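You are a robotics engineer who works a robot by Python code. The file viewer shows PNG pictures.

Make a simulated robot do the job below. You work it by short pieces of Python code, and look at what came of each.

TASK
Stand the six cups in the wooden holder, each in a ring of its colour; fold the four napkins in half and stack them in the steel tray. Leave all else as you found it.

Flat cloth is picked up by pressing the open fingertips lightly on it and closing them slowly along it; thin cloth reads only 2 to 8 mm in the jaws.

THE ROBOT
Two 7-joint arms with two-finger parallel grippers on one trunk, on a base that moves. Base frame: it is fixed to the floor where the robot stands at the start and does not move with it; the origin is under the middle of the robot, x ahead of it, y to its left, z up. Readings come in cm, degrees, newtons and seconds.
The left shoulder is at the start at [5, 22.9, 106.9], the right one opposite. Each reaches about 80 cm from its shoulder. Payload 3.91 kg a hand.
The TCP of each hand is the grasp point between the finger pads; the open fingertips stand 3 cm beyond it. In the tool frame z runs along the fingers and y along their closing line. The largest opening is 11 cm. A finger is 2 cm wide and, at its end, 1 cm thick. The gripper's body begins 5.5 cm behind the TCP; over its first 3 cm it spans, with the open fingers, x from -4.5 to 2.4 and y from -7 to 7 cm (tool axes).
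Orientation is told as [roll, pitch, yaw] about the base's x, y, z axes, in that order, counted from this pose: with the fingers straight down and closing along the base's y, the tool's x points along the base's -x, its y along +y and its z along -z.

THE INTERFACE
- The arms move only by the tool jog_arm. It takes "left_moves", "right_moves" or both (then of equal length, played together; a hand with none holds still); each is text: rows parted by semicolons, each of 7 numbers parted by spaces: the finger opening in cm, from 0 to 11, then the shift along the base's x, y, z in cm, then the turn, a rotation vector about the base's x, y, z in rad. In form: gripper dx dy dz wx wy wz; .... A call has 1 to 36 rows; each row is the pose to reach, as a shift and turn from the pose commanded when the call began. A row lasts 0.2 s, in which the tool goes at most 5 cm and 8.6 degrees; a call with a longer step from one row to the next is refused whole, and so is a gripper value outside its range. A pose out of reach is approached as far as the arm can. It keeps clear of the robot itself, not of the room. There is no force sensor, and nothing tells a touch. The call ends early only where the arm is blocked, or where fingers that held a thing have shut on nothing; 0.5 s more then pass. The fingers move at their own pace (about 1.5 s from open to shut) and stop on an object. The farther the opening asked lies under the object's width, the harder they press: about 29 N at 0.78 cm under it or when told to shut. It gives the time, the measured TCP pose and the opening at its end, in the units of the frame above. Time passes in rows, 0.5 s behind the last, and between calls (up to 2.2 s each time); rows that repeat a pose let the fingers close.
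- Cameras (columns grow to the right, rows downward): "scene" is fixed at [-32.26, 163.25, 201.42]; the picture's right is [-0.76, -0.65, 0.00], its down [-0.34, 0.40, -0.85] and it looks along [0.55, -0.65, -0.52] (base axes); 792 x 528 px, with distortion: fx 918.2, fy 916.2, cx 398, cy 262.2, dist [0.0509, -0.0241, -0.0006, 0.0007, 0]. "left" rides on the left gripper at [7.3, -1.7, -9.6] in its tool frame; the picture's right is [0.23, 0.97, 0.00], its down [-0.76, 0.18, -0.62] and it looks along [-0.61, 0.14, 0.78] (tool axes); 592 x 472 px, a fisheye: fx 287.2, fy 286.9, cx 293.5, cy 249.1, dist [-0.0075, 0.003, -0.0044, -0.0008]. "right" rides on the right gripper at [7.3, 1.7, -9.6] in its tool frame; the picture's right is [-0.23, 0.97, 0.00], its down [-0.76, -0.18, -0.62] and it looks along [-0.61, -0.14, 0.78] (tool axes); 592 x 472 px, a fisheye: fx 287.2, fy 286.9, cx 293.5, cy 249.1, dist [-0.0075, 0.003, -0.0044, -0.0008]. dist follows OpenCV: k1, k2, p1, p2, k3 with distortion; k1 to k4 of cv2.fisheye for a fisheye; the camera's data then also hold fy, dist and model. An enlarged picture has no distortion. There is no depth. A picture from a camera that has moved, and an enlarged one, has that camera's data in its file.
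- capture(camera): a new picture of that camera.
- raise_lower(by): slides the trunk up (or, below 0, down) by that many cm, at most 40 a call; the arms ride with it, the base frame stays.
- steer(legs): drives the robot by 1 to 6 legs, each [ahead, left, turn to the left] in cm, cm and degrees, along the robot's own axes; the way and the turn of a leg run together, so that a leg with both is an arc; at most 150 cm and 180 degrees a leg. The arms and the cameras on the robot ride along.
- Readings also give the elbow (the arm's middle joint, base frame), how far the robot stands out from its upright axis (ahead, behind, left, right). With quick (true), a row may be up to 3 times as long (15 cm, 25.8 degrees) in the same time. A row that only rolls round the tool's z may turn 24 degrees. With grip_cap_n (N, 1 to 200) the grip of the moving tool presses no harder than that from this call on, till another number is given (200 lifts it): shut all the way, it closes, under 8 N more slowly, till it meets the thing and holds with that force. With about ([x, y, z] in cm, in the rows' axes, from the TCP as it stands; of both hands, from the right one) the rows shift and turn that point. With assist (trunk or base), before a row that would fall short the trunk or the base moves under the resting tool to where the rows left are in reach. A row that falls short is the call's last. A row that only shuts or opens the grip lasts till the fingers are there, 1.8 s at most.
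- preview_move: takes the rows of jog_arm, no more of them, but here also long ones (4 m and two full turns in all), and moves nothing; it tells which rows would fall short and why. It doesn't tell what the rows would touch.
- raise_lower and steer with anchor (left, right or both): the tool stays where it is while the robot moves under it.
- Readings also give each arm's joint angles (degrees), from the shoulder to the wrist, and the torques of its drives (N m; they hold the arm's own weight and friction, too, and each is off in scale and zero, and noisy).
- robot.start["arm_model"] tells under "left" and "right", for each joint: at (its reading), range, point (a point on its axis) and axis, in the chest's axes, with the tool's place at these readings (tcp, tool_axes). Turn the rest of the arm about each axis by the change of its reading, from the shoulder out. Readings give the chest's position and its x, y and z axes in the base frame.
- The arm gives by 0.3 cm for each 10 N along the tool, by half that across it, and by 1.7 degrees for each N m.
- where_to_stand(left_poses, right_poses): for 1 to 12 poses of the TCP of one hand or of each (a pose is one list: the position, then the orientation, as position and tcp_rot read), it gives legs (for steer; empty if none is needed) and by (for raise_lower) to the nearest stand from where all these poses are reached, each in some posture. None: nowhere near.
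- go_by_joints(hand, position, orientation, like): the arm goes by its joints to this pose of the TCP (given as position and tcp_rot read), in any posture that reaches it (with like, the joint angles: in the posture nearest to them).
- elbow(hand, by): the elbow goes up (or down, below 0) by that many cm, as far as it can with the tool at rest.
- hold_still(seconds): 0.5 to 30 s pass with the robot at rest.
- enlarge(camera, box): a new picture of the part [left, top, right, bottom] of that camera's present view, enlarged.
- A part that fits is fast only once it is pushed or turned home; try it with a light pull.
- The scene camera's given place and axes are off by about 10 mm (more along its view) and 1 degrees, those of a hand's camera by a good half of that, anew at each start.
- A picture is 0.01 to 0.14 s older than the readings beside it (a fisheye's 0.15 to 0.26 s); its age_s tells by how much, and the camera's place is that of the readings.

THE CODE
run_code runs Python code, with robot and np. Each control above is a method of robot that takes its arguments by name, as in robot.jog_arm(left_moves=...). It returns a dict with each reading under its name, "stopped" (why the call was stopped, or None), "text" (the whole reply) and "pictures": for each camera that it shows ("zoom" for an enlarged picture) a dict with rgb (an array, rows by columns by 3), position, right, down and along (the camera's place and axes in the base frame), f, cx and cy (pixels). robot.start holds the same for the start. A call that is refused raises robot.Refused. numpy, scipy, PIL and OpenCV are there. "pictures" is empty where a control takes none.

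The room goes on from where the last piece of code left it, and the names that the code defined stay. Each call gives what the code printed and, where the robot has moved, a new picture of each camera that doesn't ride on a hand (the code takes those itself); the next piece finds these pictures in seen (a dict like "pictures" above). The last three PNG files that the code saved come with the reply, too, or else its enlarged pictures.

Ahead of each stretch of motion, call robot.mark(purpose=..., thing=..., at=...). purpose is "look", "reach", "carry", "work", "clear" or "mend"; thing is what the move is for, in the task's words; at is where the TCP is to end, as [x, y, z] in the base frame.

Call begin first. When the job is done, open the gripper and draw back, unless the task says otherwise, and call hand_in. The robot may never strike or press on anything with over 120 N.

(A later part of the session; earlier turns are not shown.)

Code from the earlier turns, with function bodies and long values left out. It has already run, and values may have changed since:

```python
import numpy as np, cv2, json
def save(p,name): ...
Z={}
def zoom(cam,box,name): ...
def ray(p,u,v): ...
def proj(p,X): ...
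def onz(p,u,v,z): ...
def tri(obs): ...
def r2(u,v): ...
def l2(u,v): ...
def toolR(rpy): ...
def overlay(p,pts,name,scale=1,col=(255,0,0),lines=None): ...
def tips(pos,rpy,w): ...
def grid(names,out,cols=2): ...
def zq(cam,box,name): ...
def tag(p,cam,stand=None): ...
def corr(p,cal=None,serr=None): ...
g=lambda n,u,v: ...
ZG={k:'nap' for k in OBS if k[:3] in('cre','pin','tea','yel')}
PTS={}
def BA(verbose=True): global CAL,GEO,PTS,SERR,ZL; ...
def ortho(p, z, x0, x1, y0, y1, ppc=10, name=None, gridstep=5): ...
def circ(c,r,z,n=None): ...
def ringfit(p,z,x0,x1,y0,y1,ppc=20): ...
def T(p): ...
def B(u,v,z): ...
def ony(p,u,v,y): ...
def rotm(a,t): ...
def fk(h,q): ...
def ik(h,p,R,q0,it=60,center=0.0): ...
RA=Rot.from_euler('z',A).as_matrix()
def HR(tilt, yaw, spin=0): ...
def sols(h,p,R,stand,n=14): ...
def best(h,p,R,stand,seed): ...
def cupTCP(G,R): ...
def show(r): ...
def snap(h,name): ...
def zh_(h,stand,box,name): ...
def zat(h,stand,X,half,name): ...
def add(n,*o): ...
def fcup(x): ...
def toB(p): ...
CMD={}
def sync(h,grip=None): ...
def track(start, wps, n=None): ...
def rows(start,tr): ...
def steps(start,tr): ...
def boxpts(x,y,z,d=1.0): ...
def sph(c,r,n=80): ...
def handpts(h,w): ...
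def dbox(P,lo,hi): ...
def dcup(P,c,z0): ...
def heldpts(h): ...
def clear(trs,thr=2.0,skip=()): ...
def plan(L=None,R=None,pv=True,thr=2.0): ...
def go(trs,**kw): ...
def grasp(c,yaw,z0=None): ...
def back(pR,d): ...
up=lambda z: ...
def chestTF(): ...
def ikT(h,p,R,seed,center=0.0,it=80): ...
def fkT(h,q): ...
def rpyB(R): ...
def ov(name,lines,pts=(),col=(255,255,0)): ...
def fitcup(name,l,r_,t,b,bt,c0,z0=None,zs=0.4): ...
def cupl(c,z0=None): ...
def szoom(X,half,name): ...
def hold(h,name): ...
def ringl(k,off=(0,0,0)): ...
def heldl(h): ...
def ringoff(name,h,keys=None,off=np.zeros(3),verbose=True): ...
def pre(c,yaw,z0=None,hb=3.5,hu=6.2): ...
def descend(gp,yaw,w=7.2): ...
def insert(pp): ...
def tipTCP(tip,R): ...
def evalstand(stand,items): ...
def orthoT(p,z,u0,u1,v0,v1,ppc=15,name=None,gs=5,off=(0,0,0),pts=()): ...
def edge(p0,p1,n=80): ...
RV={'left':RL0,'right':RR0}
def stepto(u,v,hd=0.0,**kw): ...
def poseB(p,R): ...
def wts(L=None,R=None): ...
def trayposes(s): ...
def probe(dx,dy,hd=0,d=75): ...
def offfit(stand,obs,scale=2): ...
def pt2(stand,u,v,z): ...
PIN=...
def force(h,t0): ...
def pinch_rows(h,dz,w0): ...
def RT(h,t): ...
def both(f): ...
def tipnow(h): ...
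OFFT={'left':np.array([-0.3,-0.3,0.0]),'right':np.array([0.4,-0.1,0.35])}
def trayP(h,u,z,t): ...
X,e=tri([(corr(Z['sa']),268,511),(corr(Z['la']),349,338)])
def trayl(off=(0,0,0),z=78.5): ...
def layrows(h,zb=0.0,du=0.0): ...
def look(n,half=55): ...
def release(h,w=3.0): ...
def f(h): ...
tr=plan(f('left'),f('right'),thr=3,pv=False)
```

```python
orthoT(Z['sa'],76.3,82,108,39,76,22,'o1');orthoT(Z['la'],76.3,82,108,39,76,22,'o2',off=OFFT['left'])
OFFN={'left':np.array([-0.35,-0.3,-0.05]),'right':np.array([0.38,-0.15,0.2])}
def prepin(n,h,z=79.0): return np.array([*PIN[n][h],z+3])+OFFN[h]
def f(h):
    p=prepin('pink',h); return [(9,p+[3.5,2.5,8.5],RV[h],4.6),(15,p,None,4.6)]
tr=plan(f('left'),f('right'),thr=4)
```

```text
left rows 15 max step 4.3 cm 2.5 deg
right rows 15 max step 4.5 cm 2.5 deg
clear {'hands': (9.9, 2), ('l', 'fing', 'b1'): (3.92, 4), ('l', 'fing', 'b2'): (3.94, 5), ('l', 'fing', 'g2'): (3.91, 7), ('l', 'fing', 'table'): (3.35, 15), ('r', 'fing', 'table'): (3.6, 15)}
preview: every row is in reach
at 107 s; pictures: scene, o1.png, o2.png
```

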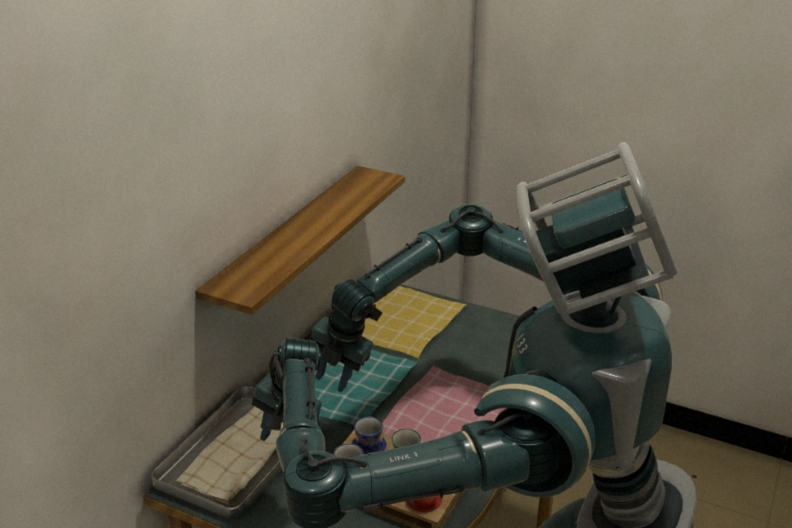

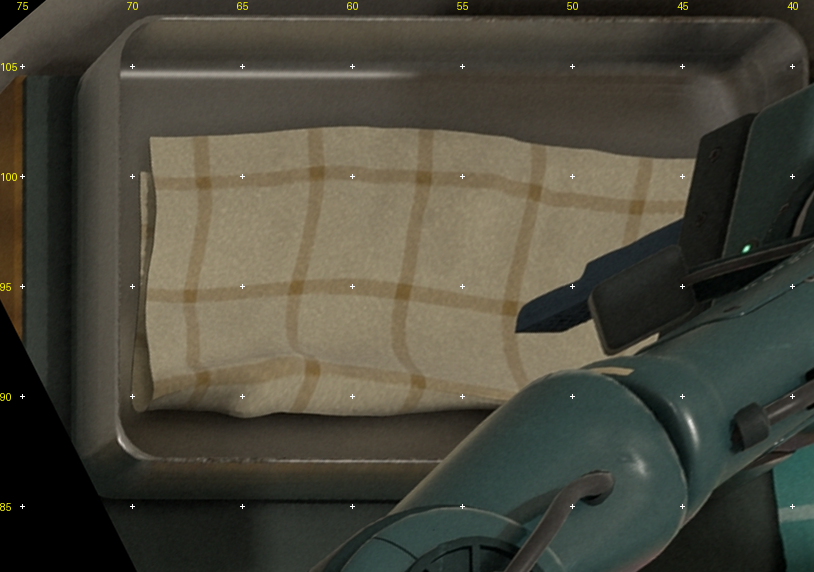

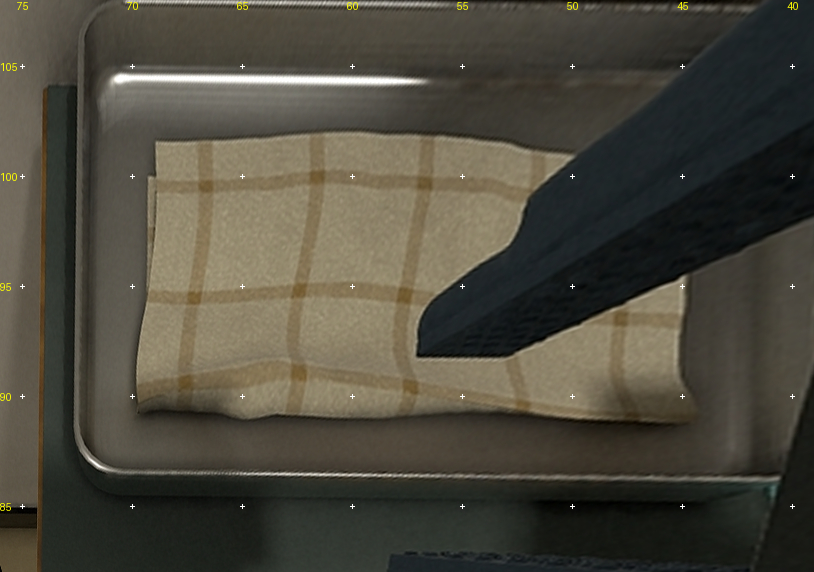

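```python
robot.mark(purpose='reach',thing='pink napkin',at=toB([*PIN['pink']['left'],78.8]).round(1).tolist())
r=go(tr)
snap('left','L26');snap('right','R26')
NP=[k for k in PTS if ZG.get(k) in('nap','hold') and not k.startswith('cream')]
def ovs(stand,off,name):
    overlay(corr(Z[stand]),np.array([PTS[k]+toB(off) for k in NP]),name,2)
ovs('L26',OFFN['left'],'a.png');ovs('R26',OFFN['right'],'b.png')
```

```text
t 109.9 stopped: None
  left T [61.57 37.62 81.96] z [ 0.  0. -1.] w 4.61 q [76.2, 5.5, -95.4, 104.5, 74.8, -87.1, 10.8] el [ 65.16  67.39 103.02]
  right T [61.13 17.78 82.24] z [ 0.  0. -1.] w 4.61 q [89.8, 69.1, -111.3, 132.5, 75.0, -74.2, -25.1] el [ 47.12  -7.48 109.8 ]
  chest [ 29.81  43.83 110.59] base [19.31, 49.28, 12.6] ax [0.976, 0.2178, 0.0] [0.0, 0.0, 1.0] [41.0, 30.0, 30.0, 58.0]
  >> ["left joints allow a turn about the tool's z of: [180.0, -170.0]", "right joints allow a turn about the tool's z of: [200.0, -150.0]"]
  err left [-0.03  0.02  0.01] [ 0.  -0.2  0.1]
  err right [-0.05  0.03  0.04] [ 0.1 -0.2  0.1]
at 110 s; pictures: scene, a.png, b.png
```

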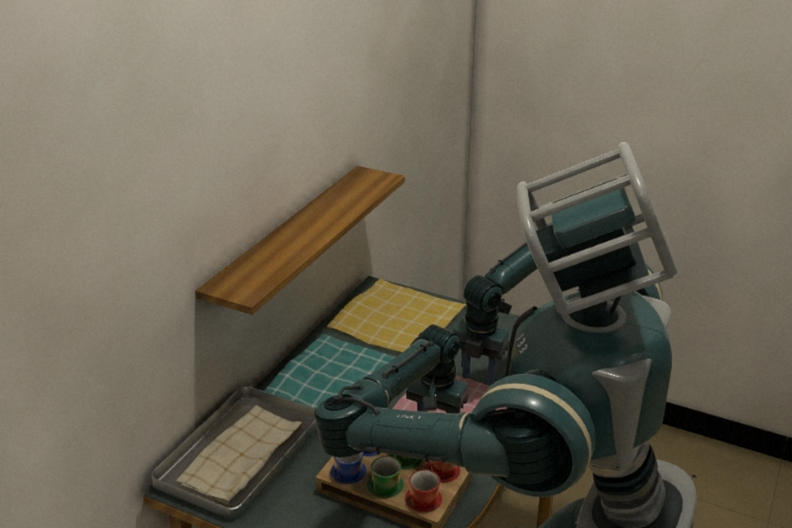

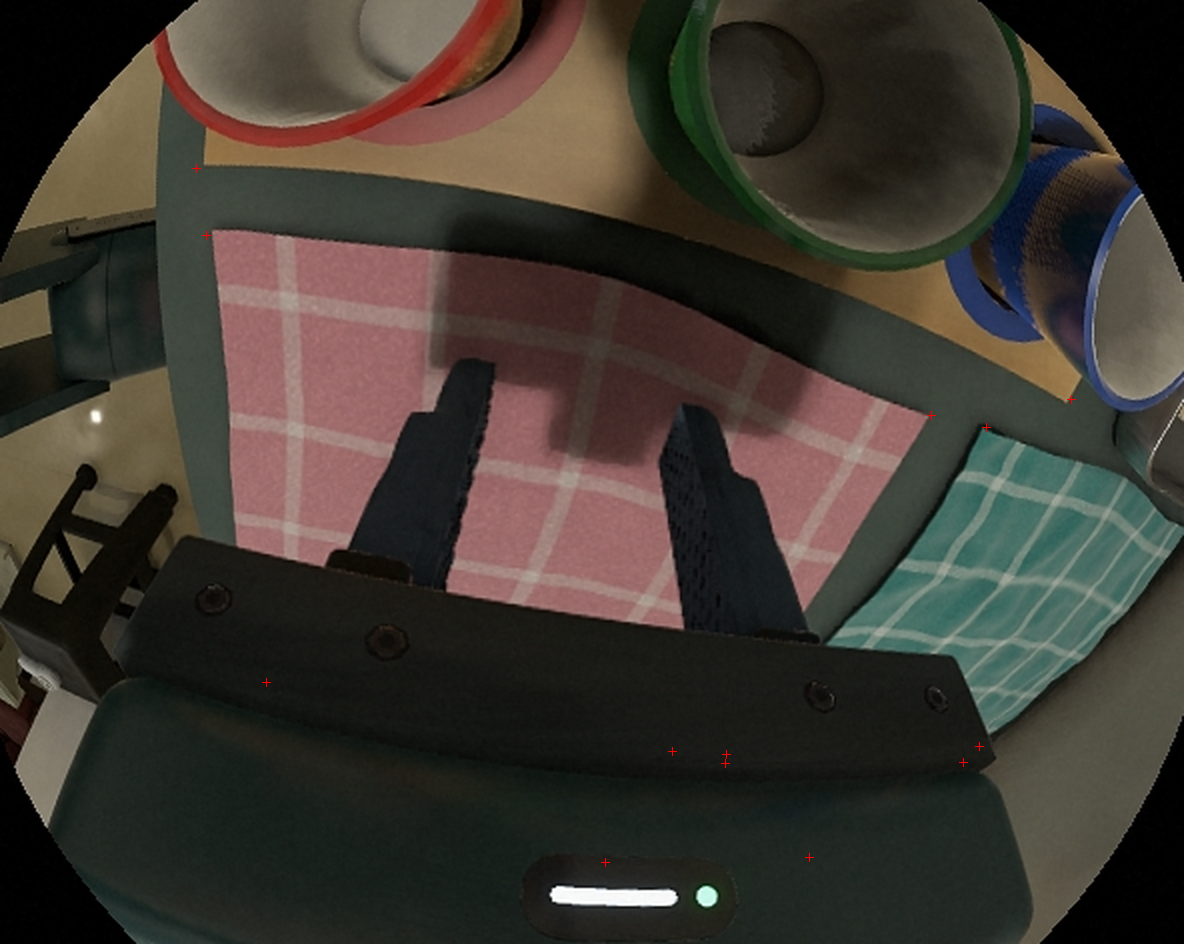

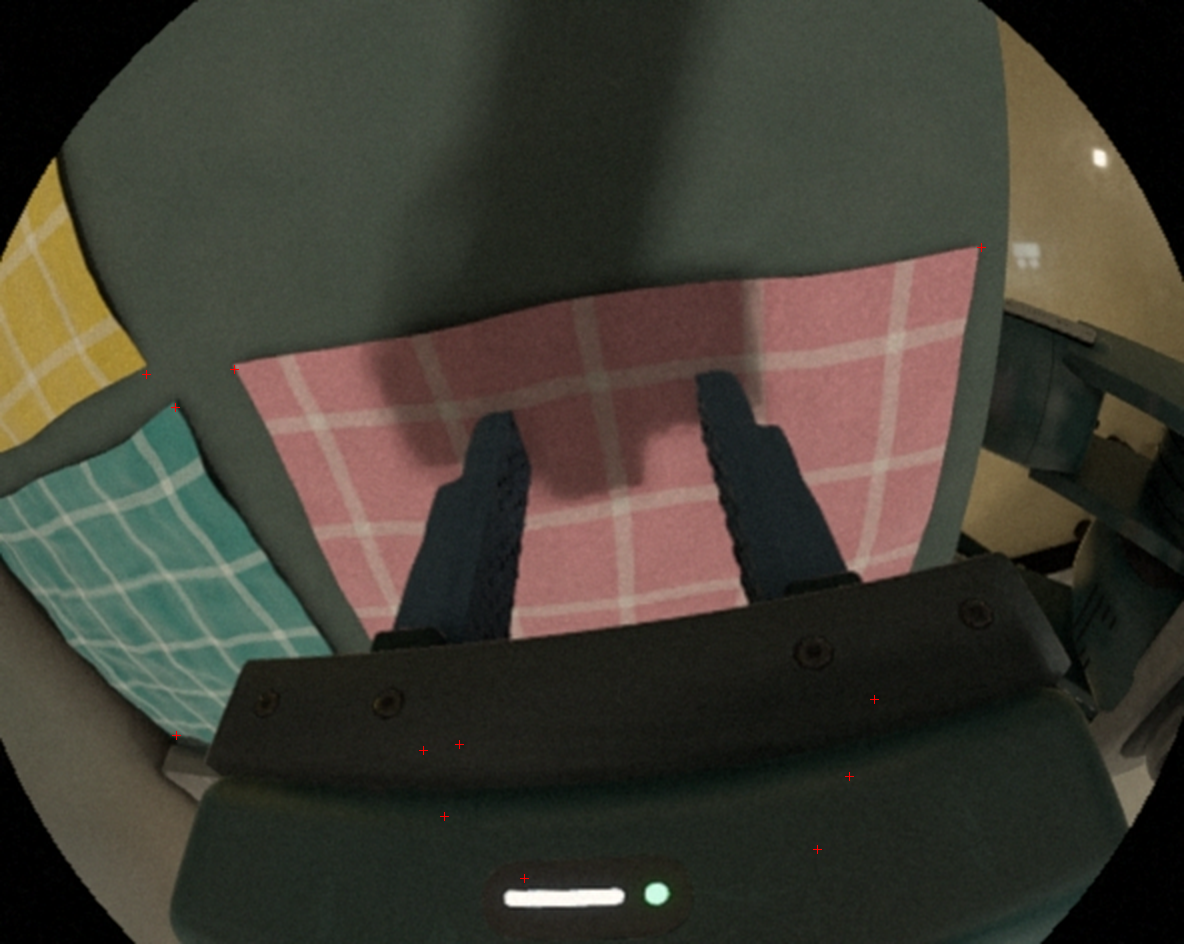

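```python
oL=offfit('L26',{'pink-+':(212,230),'pink++':(929,416),'teal-+':(985,428),'hold--':(203,164),'hold+-':(1069,402)})
oR=offfit('R26',{'pink--':(978,247),'pink+-':(235,364),'teal--':(176,403),'yel-+':(148,367)})
ZP=75.78; DU=0.25
def pinch(n,offs,w=4.6):
    out={}
    for h in RV:
        p=np.array([PIN[n][h][0]+DU,PIN[n][h][1],ZP+3])+offs[h]
        out[h]=[(3,p+up(1.1),RV[h],w),(6,p,None,w),(7,None,None,w),(11,None,None,1.4),(12,None,None,0)]
    return plan(out['left'],out['right'],pv=False,thr=3)
tr=pinch('pink',{'left':oL,'right':oR})
```

```text
L26 off [-0.34 -0.3  -0.22  0.15 -0.2  -0.42] res [-0.4  0.5  0.5 -0.2 -0.4  0.1  0.3 -0.1  0.  -0.3]
R26 off [ 0.43 -0.22  0.03  0.    0.11 -0.28] res [ 0.  -0.2  0.4  0.2 -0.1 -0.8 -0.2  0.9]
left rows 12 max step 1.0 cm 0.0 deg
right rows 12 max step 1.0 cm 0.0 deg
clear {('l', 'fing', 'table'): (-0.04, 12), 'hands': (10.2, 1), ('r', 'fing', 'table'): (0.21, 12), ('l', 'cam', 'r2'): (2.92, 12)}
at 110 s; pictures: none, as the robot has not moved
```

```python
oL=oL+up(0.08);oR=oR+up(0.08)
tr=pinch('pink',{'left':oL,'right':oR})
robot.mark(purpose='work',thing='pink napkin',at=toB(tr['left'][-1][0]).round(1).tolist())
r=go(tr)
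def lookpin(n):
    snap('left','L%d'%n);snap('right','R%d'%n)
    zh_('left','L%d'%n,[160,90,430,290],'la');zh_('right','R%d'%n,[170,90,440,290],'ra');grid(['la','ra'],'g1.png')
lookpin(27)
```

```text
left rows 12 max step 1.0 cm 0.0 deg
right rows 12 max step 1.0 cm 0.0 deg
clear {('l', 'fing', 'table'): (0.04, 12), 'hands': (10.2, 1), ('r', 'fing', 'table'): (0.29, 12), ('l', 'cam', 'r2'): (2.99, 6)}
t 118.0 stopped: None
  left T [61.75 37.58 78.95] z [ 0. -0. -1.] w 0.18 q [73.2, 5.3, -97.9, 101.9, 71.7, -84.4, 9.2] el [ 64.67  67.41 101.4 ]
  right T [61.37 17.81 79.27] z [ 0.01 -0.   -1.  ] w 0.49 q [85.4, 67.0, -112.8, 129.5, 70.4, -70.7, -24.1] el [ 48.07  -6.98 108.69]
  chest [ 29.73  43.89 110.58] base [19.31, 49.28, 12.6] ax [0.976, 0.2178, 0.0012] [-0.0013, 0.0003, 1.0] [41.0, 30.0, 30.0, 57.0]
  >> ["left joints allow a turn about the tool's z of: [180.0, -180.0]", "right joints allow a turn about the tool's z of: [200.0, -150.0]"]
  err left [-0.11 -0.02  0.31] [-0.2 -0.   0.1]
  err right [-0.1   0.13  0.38] [-0.1 -0.3 -0.2]
g1.png 592 592
at 118 s; pictures: scene, g1.png
```

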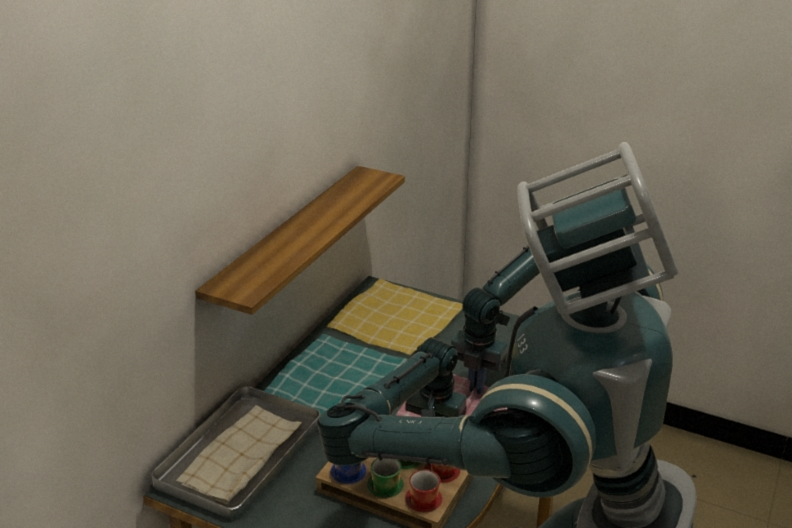

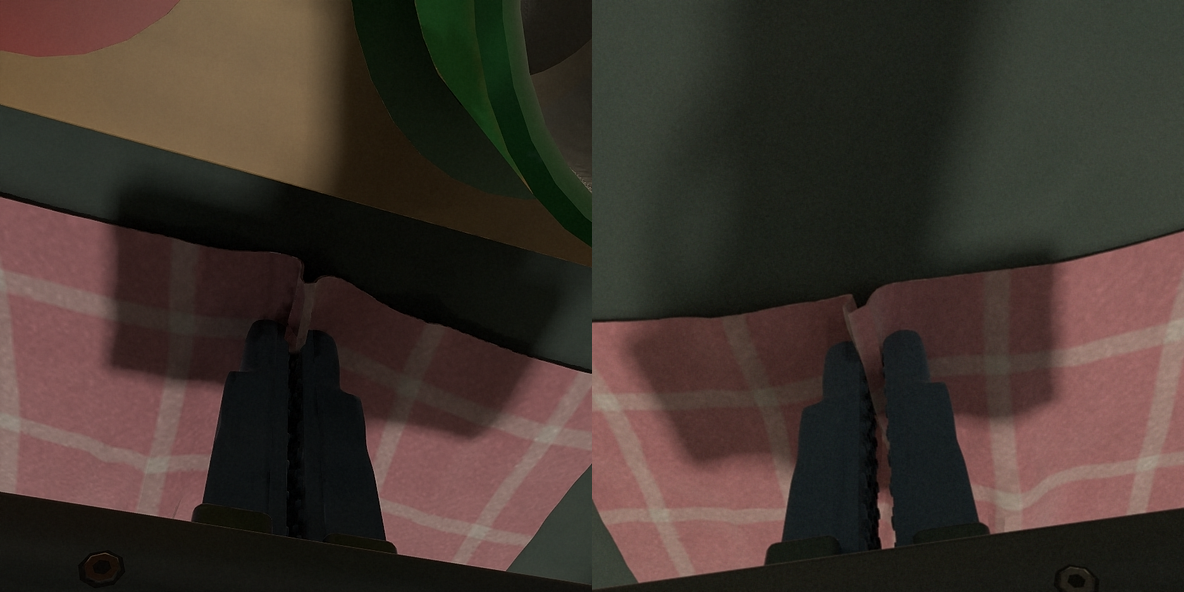

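```python
print('L',tipnow('left'),[T(onz(corr(Z['la']),*uv,75.9)) for uv in((180,308),(412,375))])
print('R',tipnow('right'),[T(onz(corr(Z['ra']),*uv,76.2)) for uv in((410,345),(165,385))])
zh_('left','L27',[260,175,340,255],'l21b');zh_('right','R27',[260,175,340,255],'r21b')
for n in('l21b','r21b'): Z[n]=dict(Z[n],rgb=np.clip(Z[n]['rgb']*2.0,0,255).astype(np.uint8))
grid(['l21b','r21b'],'g0.png')
```

```text
L [61.75 37.57 75.95] [array([58.64, 38.35, 75.9 ]), array([65.46, 37.83, 75.9 ])]
R [61.39 17.81 76.27] [array([57.9 , 17.84, 76.2 ]), array([65.07, 17.63, 76.2 ])]
g0.png 592 592
at 118 s; pictures: g0.png
```

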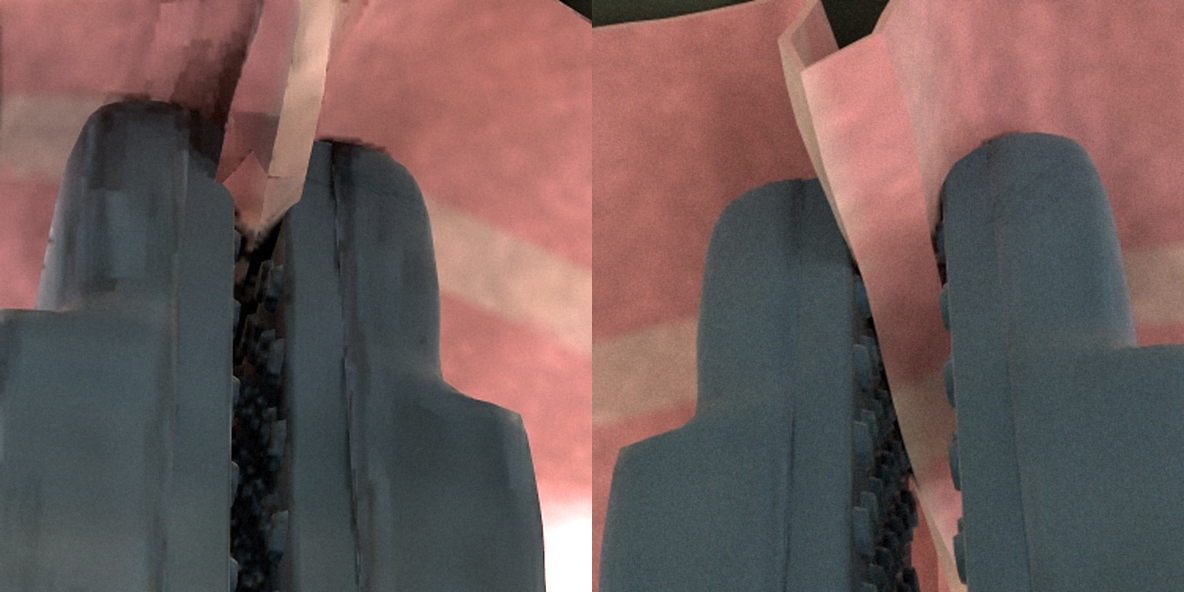

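```python
tip0={h:CMD[h][0]+3*CMD[h][1][:,2] for h in RV}
HS=(tip0['left'][1]-oL[1]-tip0['right'][1]+oR[1])/2-0.08; print(HS)
def f(h):
    t=tip0[h]; p,R=trayP(h,86,91.6,40); p[1]-=6
    s=1 if h=='left' else -1
    return [(9,tipTCP(t+[0.7,0,13],RT(h,0)),RT(h,0),0),(17,tipTCP(np.array([79,29.5+s*HS,92.5])+OFFT[h],RT(h,18)),RT(h,18),0),(25,p,R,0),(30,*trayP(h,95,90.0,53),0),(35,*trayP(h,101.5,88.7,57),0)]
tr=plan(f('left'),f('right'),thr=4)
```

```text
9.92
left rows 35 max step 3.7 cm 3.0 deg
right rows 35 max step 3.6 cm 3.0 deg
clear {('l', 'fing', 'table'): (0.41, 1), ('l', 'cam', 'g2'): (3.55, 1), ('l', 'cam', 'r2'): (3.36, 1), ('r', 'fing', 'table'): (0.67, 1), 'hands': (9.9, 19), ('r', 'body', 'shelf'): (3.01, 33), ('r', 'fing', 'wall'): (3.42, 35)}
preview: every row is in reach
at 118 s; pictures: scene
```

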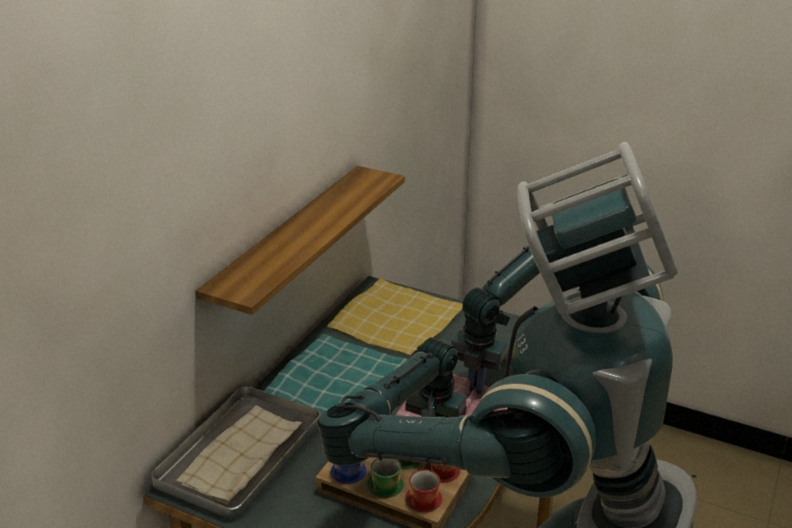

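```python
robot.mark(purpose='carry',thing='pink napkin',at=toB(trayP('left',90.9,78.9,30)[0]).round(1).tolist())
r=go(tr)
def lookhang(n):
    snap('left','L%d'%n);snap('right','R%d'%n)
    zh_('left','L%d'%n,[110,60,370,300],'la');zh_('right','R%d'%n,[230,60,490,300],'ra');grid(['la','ra'],'g1.png')
    szoom(toB([99,59,82]),66,'sa'); save(Z['sa'],'g2.png')
lookhang(28)
```

```text
t 125.5 stopped: None
  left T [98.71 66.83 90.35] z [ 0.84 -0.   -0.54] w 0.2 q [81.9, 40.6, -95.6, 81.7, 31.4, -44.2, -19.2] el [ 59.77  85.17 106.91]
  right T [99.41 47.24 90.7 ] z [ 0.84 -0.   -0.54] w 0.18 q [87.3, -3.6, -107.0, 53.1, 38.2, -53.3, -5.8] el [ 65.43  24.42 108.5 ]
  chest [ 29.81  43.86 110.56] base [19.31, 49.28, 12.6] ax [0.976, 0.2178, 0.0] [0.0, 0.0, 1.0] [73.0, 30.0, 48.0, 30.0]
  >> ["left joints allow a turn about the tool's z of: [190.0, -280.0]", "right joints allow a turn about the tool's z of: [220.0, -180.0]"]
  err left [0.02 0.01 0.02] [ 0.2 -0.  -0.2]
  err right [0.03 0.06 0.02] [-0.1 -0.1 -0.1]
g1.png 592 592
at 126 s; pictures: scene, g1.png, g2.png
```

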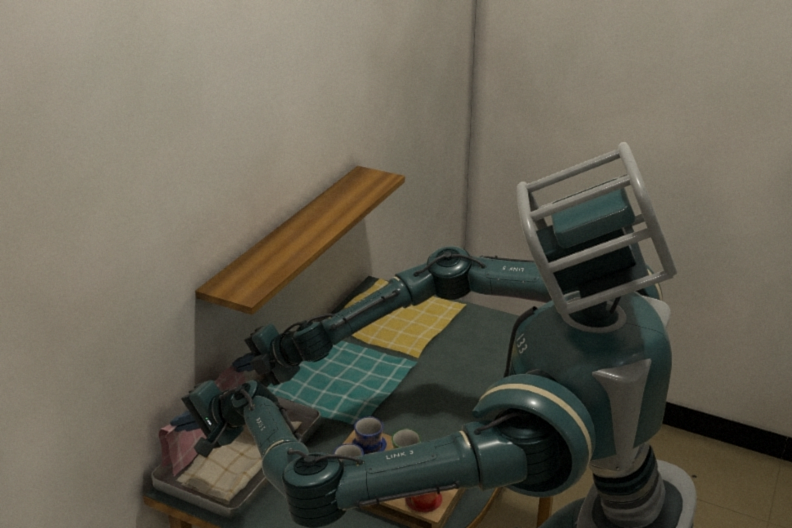

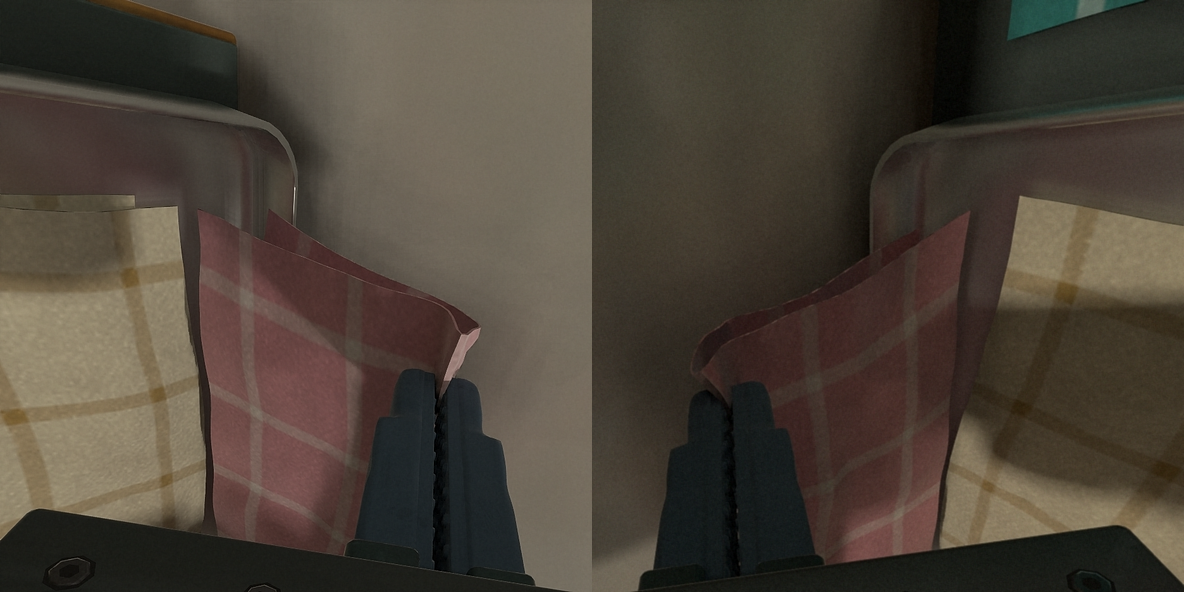

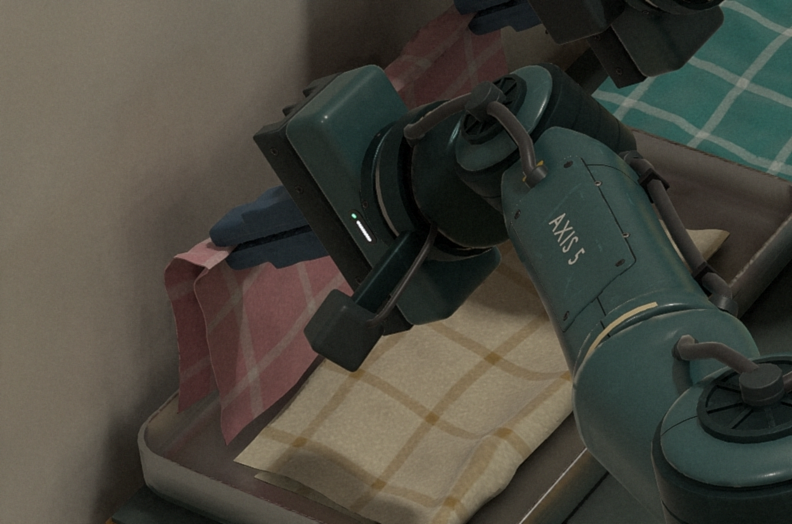

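```python
cs_,cl_=corr(Z['sa']),corr(Z['la']); cl_=dict(cl_,position=cl_['position']-toB(OFFT['left']))
for n,a,b in(('near',(226,444),(198,210)),('far',(179,412),(269,210)),('cream top',(234,461),(178,207)),('cream bottom',(255,476),(134,196))):
    X,e=tri([(cs_,*a),(cl_,*b)]); print(n,T(X),e)
cr_=corr(Z['ra'])
for z in(77,77.5,78,78.5): print(z,T(onz(cr_,970-592,211,z+.35))-OFFT['right'],T(onz(cr_,917-592,232,z+.35))-OFFT['right'])
print('cream R',T(onz(cr_,1019-592,196,76.4+.35))-OFFT['right'])
```

```text
near [102.12  69.14  77.15] [0.01, 0.01]
far [104.48  69.4   78.32] [0.1, 0.1]
cream top [102.15  68.84  75.83] [0.07, 0.07]
cream bottom [100.57  69.21  75.83] [0.05, 0.05]
77 [101.93  44.59  77.  ] [104.2   45.39  77.  ]
77.5 [101.6   44.45  77.5 ] [103.8   45.23  77.5 ]
78 [101.26  44.31  78.  ] [103.4   45.07  78.  ]
78.5 [100.93  44.18  78.5 ] [103.    44.91  78.5 ]
cream R [100.57  44.27  76.4 ]
at 126 s; pictures: none, as the robot has not moved
```

```python
def layrows(h,u1,z1,u2,z2):
    d=-0.15 if h=='right' else 0.1
    return [(3,*trayP(h,u1+d,z1,55),0),(8,*trayP(h,u1+d-0.43*(u1-u2),z1-0.45*(z1-z2),44),0),(15,*trayP(h,u2+d,z2,30),0)]
tr=plan(layrows('left',99.9,87.8,90.2,78.6),layrows('right',99.9,87.8,90.2,78.6),thr=3)
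r=go(tr)
look(29)
```

```text
left rows 15 max step 1.3 cm 2.6 deg
right rows 15 max step 1.3 cm 2.6 deg
clear {'hands': (10.0, 15), ('l', 'fing', 'trayN'): (1.77, 15), ('l', 'fing', 'table'): (2.37, 15), ('r', 'fing', 'table'): (2.72, 15), ('r', 'fing', 'trayN'): (2.34, 15)}
preview: every row is in reach
t 129.2 stopped: None
  left T [88.5  66.84 81.22] z [ 0.5  -0.   -0.87] w 0.18 q [80.9, 44.6, -100.5, 90.4, 56.4, -55.1, -30.1] el [ 58.3   86.84 106.49]
  right T [88.96 47.26 81.51] z [ 0.5  -0.   -0.87] w 0.18 q [82.5, 1.0, -103.5, 65.2, 58.7, -64.1, -14.5] el [ 65.27  21.99 106.12]
  chest [ 29.8   43.86 110.57] base [19.31, 49.28, 12.6] ax [0.976, 0.2178, 0.0001] [0.0, -0.0001, 1.0] [62.0, 30.0, 50.0, 30.0]
  >> ["left joints allow a turn about the tool's z of: [160.0, -280.0]", "right joints allow a turn about the tool's z of: [230.0, -160.0]"]
  err left [0.   0.02 0.02] [-0.2  0.  -0.1]
  err right [ 0.01  0.08 -0.04] [-0.1 -0.   0.1]
g1.png 592 592
at 129 s; pictures: scene, g1.png, g2.png
```

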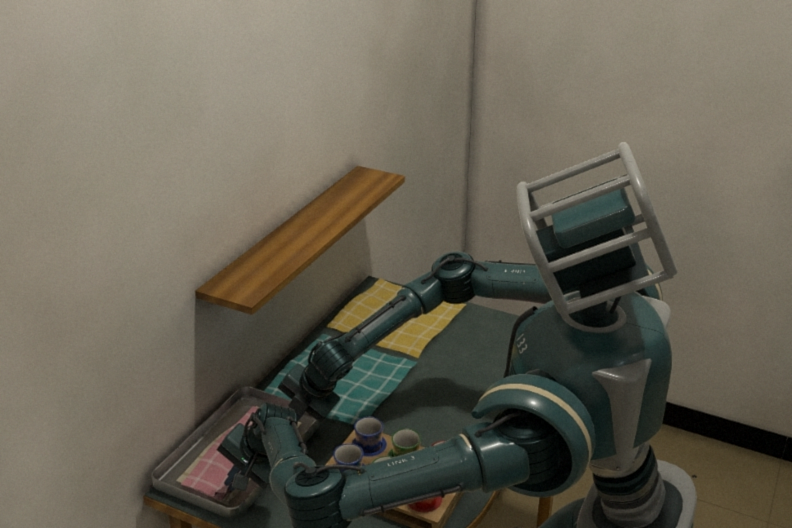

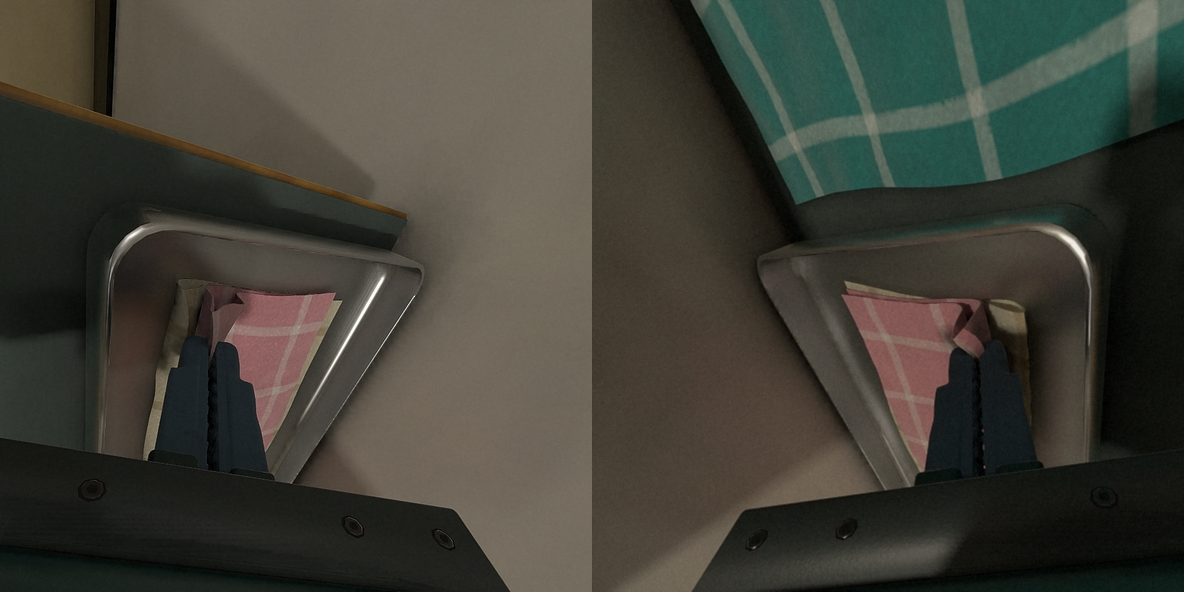

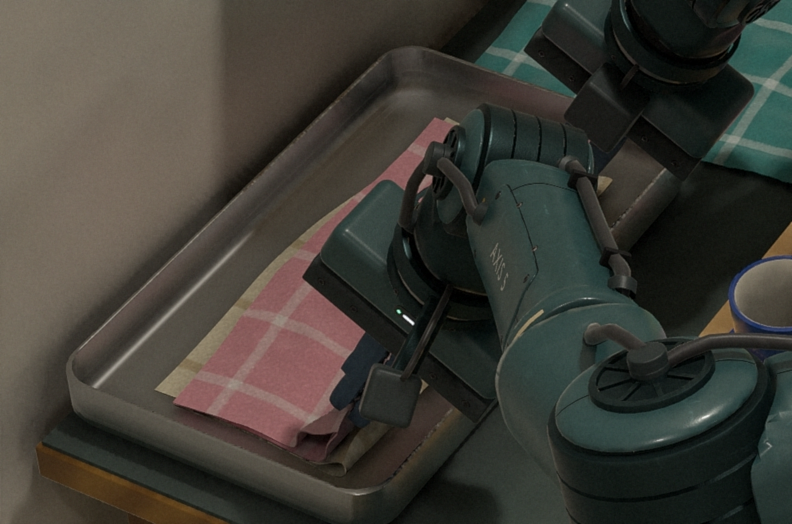

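```python
def f(h):
    p,R,_=CMD[h]; return release(h,2.8)+[(13,np.array([84,PIN['teal'][h][1]+10,94.5])+OFFN[h],RV[h],4.6)]
tr=plan(f('left'),f('right'),thr=4)
robot.mark(purpose='clear',thing='pink napkin',at=toB(tr['left'][-1][0]).round(1).tolist())
r=go(tr)
look(30)
```

```text
left rows 13 max step 3.9 cm 5.5 deg
right rows 13 max step 3.9 cm 5.5 deg
clear {('l', 'fing', 'table'): (1.8, 1), ('l', 'fing', 'trayN'): (0.63, 1), ('r', 'fing', 'table'): (2.15, 1), ('r', 'fing', 'trayN'): (1.2, 1), 'hands': (10.0, 6), ('r', 'body', 'shelf'): (2.02, 13), ('l', 'body', 'shelf'): (2.75, 13)}
preview: every row is in reach
t 132.8 stopped: None
  left T [83.64 47.63 94.47] z [ 0.  0. -1.] w 4.72 q [93.6, 13.4, -90.1, 69.9, 92.9, -91.8, -32.9] el [ 65.66  71.68 112.38]
  right T [84.33 27.71 94.71] z [ 0.  0. -1.] w 4.57 q [95.0, 29.5, -92.2, 76.9, 94.3, -91.0, -43.3] el [ 62.35   7.18 112.9 ]
  chest [ 29.81  43.87 110.52] base [19.31, 49.28, 12.6] ax [0.976, 0.2178, 0.0] [0.0, 0.0001, 1.0] [60.0, 30.0, 34.0, 43.0]
  >> ["left joints allow a turn about the tool's z of: [130.0, -200.0]", "right joints allow a turn about the tool's z of: [210.0, -120.0]"]
  err left [-0.01  0.03  0.02] [ 0.1 -0.1  0.1]
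  err right [-0.05  0.06  0.01] [ 0.2 -0.1  0.2]
g1.png 592 592
at 133 s; pictures: scene, g1.png, g2.png
```

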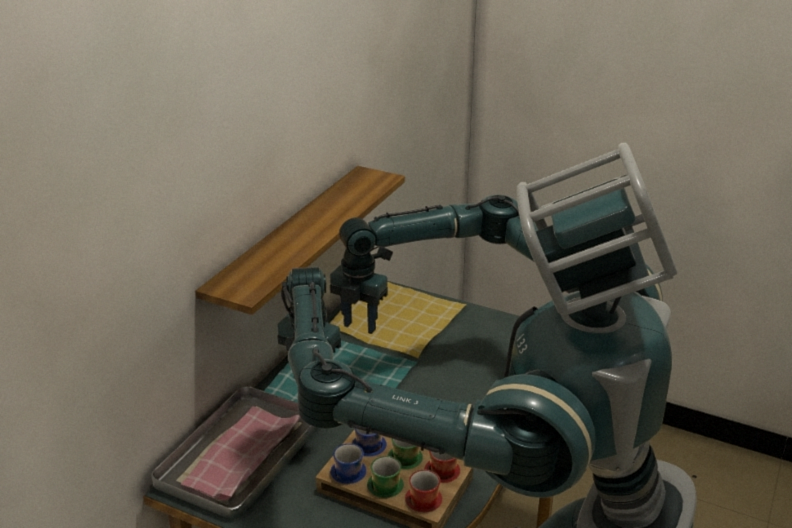

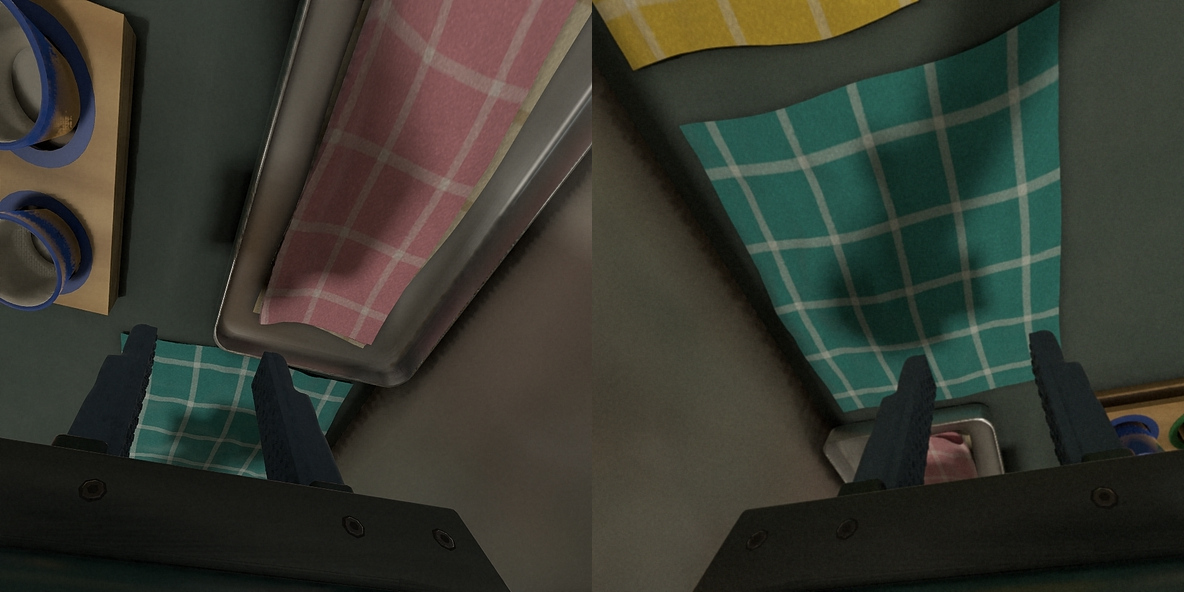

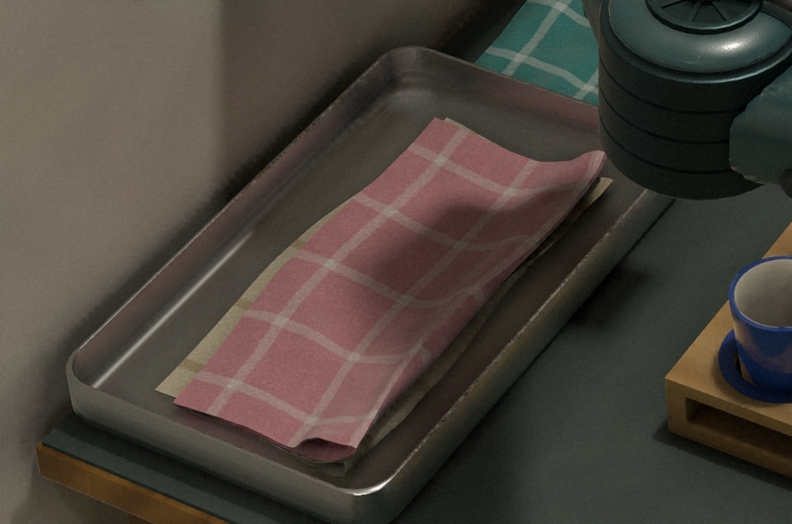

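```python
zat('right','R30',toB([92,45,77.5]),30,'ra'); zat('left','L30',toB([92,45,77.5]),55,'la')
szoom(toB([93,46,77.5]),24,'s1');szoom(toB([94,69,77.5]),24,'s2')
for n in('ra','la','s1','s2'): Z[n]['rgb']=np.clip(Z[n]['rgb']*1.6,0,255).astype(np.uint8)
grid(['ra','la'],'g1.png');grid(['s1','s2'],'g2.png')
```

```text
g1.png 592 592
g2.png 792 524
at 133 s; pictures: g1.png, g2.png
```

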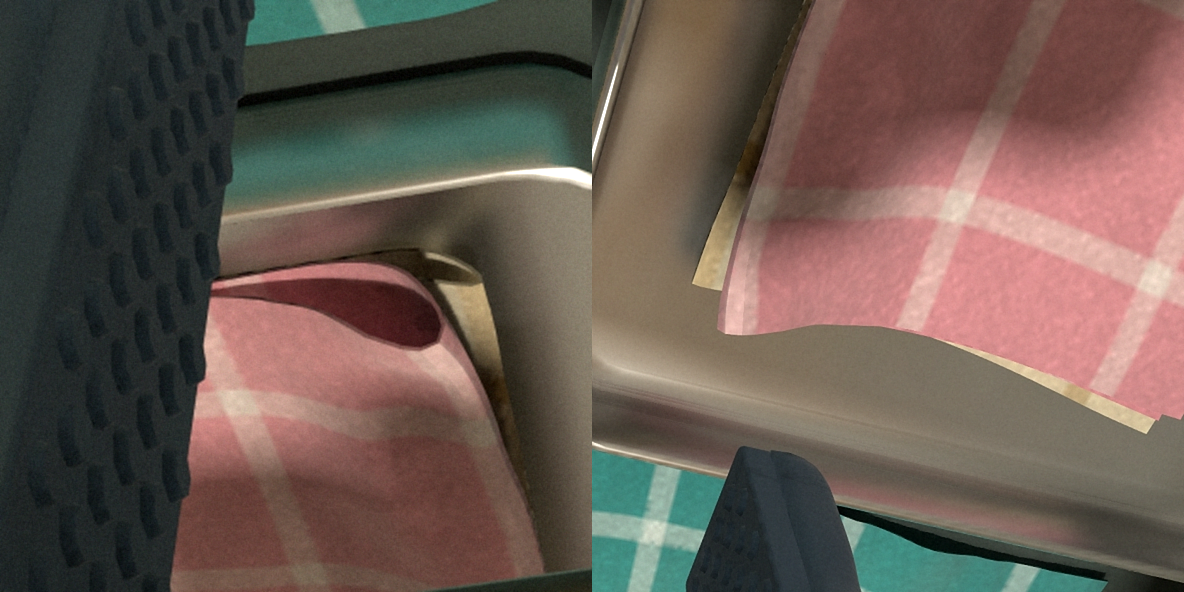

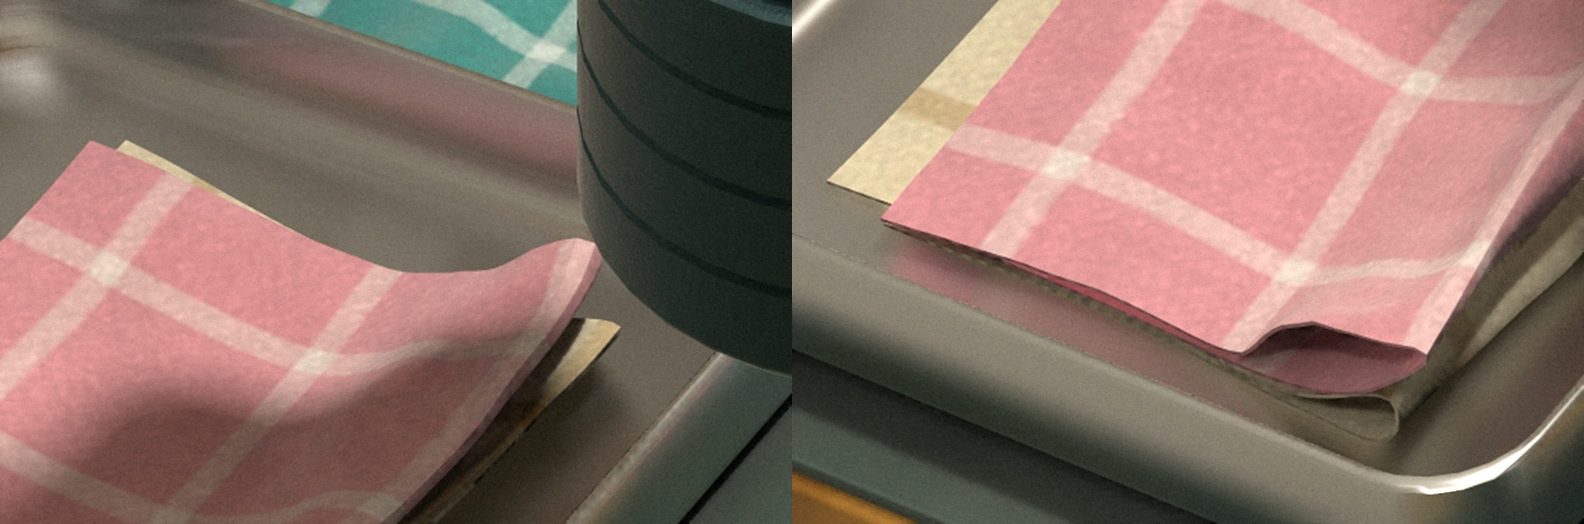

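```python
def cc(n,h): q=corr(Z[n]); return dict(q,position=q['position']-toB(OFFT[h]))
X,e=tri([(corr(Z['s1']),577,238),(cc('ra','right'),425,348),(cc('la','left'),141,333)]); print(T(X),e)
robot.mark(purpose='reach',thing='teal napkin',at=toB([*PIN['teal']['left'],78.8]).round(1).tolist())
r=stepto(29.8,33.5)
r=show(robot.raise_lower(by=-8)); sync('left');sync('right')
OFFN={'left':np.array([-0.2,-0.3,-0.15]),'right':np.array([0.3,0,0.3])}
def f(h): return [(6,prepin('teal',h,78.6)+[DU,0,0],RV[h],4.6)]
tr=plan(f('left'),f('right'),thr=5)
```

```text
[89.38 45.14 78.9 ] [0.07, 0.03, 0.07]
leg [0.1, -10.4, 0.0]
t 134.2 stopped: None
  left T [83.62 36.94 94.44] z [ 0.  0. -1.] w 4.72 q [93.5, 13.4, -90.2, 69.9, 92.8, -91.8, -32.8] el [ 65.67  61.12 112.4 ]
  right T [84.34 17.01 94.69] z [ 0.    0.01 -1.  ] w 4.57 q [95.0, 29.5, -92.2, 76.9, 94.2, -91.0, -43.3] el [ 62.35  -3.4  112.89]
  chest [ 29.79  33.18 110.5 ] base [21.68, 38.94, 12.2] ax [0.976, 0.2177, 0.0002] [0.0001, -0.0014, 1.0] [60.0, 30.0, 34.0, 43.0]
t 135.8 stopped: None
  left T [83.66 37.07 86.48] z [ 0.  0. -1.] w 4.72 q [92.9, 13.4, -89.6, 69.9, 92.1, -91.9, -32.8] el [ 65.67  61.1  104.41]
  right T [84.35 17.15 86.76] z [ 0.  0. -1.] w 4.57 q [94.4, 29.6, -91.7, 77.0, 93.7, -91.1, -43.3] el [ 62.35  -3.42 104.9 ]
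  chest [ 29.79  33.33 102.8 ] base [21.67, 38.98, 12.2] ax [0.976, 0.2177, 0.0001] [-0.0001, 0.0, 1.0] [60.0, 30.0, 34.0, 43.0]
left rows 6 max step 1.9 cm 0.1 deg
right rows 6 max step 1.7 cm 0.1 deg
clear {('l', 'body', 'shelf'): (1.81, 6), ('r', 'body', 'shelf'): (1.39, 4), 'hands': (10.1, 6), ('l', 'fing', 'trayR'): (3.0, 6), ('l', 'fing', 'trayN'): (3.15, 5), ('l', 'fing', 'table'): (2.85, 6), ('r', 'fing', 'table'): (3.3, 6)}
preview: every row is in reach
at 136 s; pictures: scene
```

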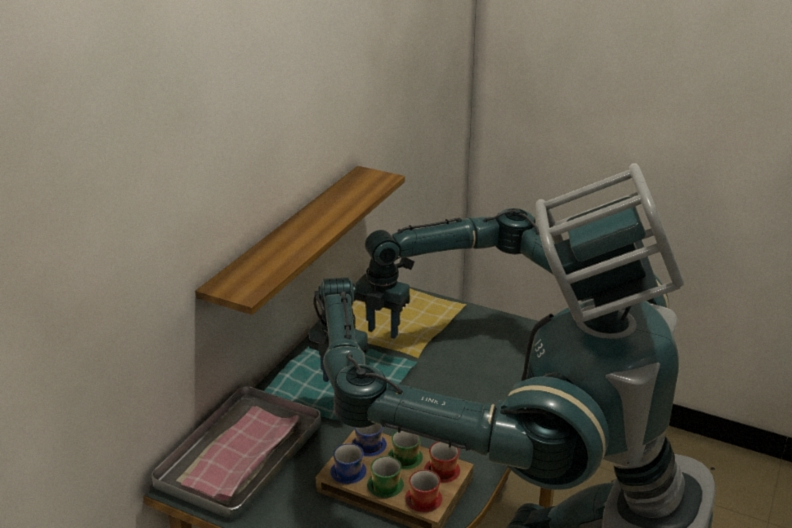

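```python
def f(h):
    p=prepin('teal',h,78.0)+[DU,0,0]; return [(4,p+[-3.2,-0.2,0.9],RV[h],4.6),(7,p,None,4.6)]
tr=plan(f('left'),f('right'),thr=5,pv=False)
r=go(tr)
snap('left','L31');snap('right','R31')
NP=[k for k in PTS if ZG.get(k) in('nap','hold') and k[:3] not in('cre','pin')]
ovs('L31',OFFN['left'],'a.png');ovs('R31',OFFN['right'],'b.png')
```

```text
left rows 7 max step 1.8 cm 0.1 deg
right rows 7 max step 1.7 cm 0.1 deg
clear {('l', 'body', 'shelf'): (2.32, 7), ('r', 'body', 'shelf'): (1.95, 7), 'hands': (10.1, 7), ('l', 'fing', 'trayN'): (3.14, 6), ('l', 'fing', 'trayR'): (3.0, 7), ('l', 'fing', 'table'): (2.25, 7), ('r', 'fing', 'table'): (2.7, 7)}
t 137.5 stopped: None
  left T [89.58 37.52 80.84] z [ 0.  0. -1.] w 4.72 q [87.1, 4.2, -90.5, 45.9, 88.4, -87.5, -47.8] el [ 66.04  56.17 101.22]
  right T [89.7  17.79 81.23] z [ 0.  0. -1.] w 4.57 q [88.3, 19.7, -92.1, 56.6, 90.3, -86.7, -53.7] el [ 64.33   1.54 101.89]
  chest [ 29.8   33.32 102.8 ] base [21.67, 38.98, 12.2] ax [0.976, 0.2177, 0.0] [0.0001, -0.0001, 1.0] [66.0, 30.0, 30.0, 38.0]
  >> ["left joints allow a turn about the tool's z of: [120.0, -220.0]", "right joints allow a turn about the tool's z of: [220.0, -110.0]"]
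  err left [-0.07 -0.08 -0.01] [ 0.  0. -0.]
  err right [-0.   -0.01 -0.07] [ 0.2 -0.1  0.1]
at 138 s; pictures: scene, a.png, b.png
```

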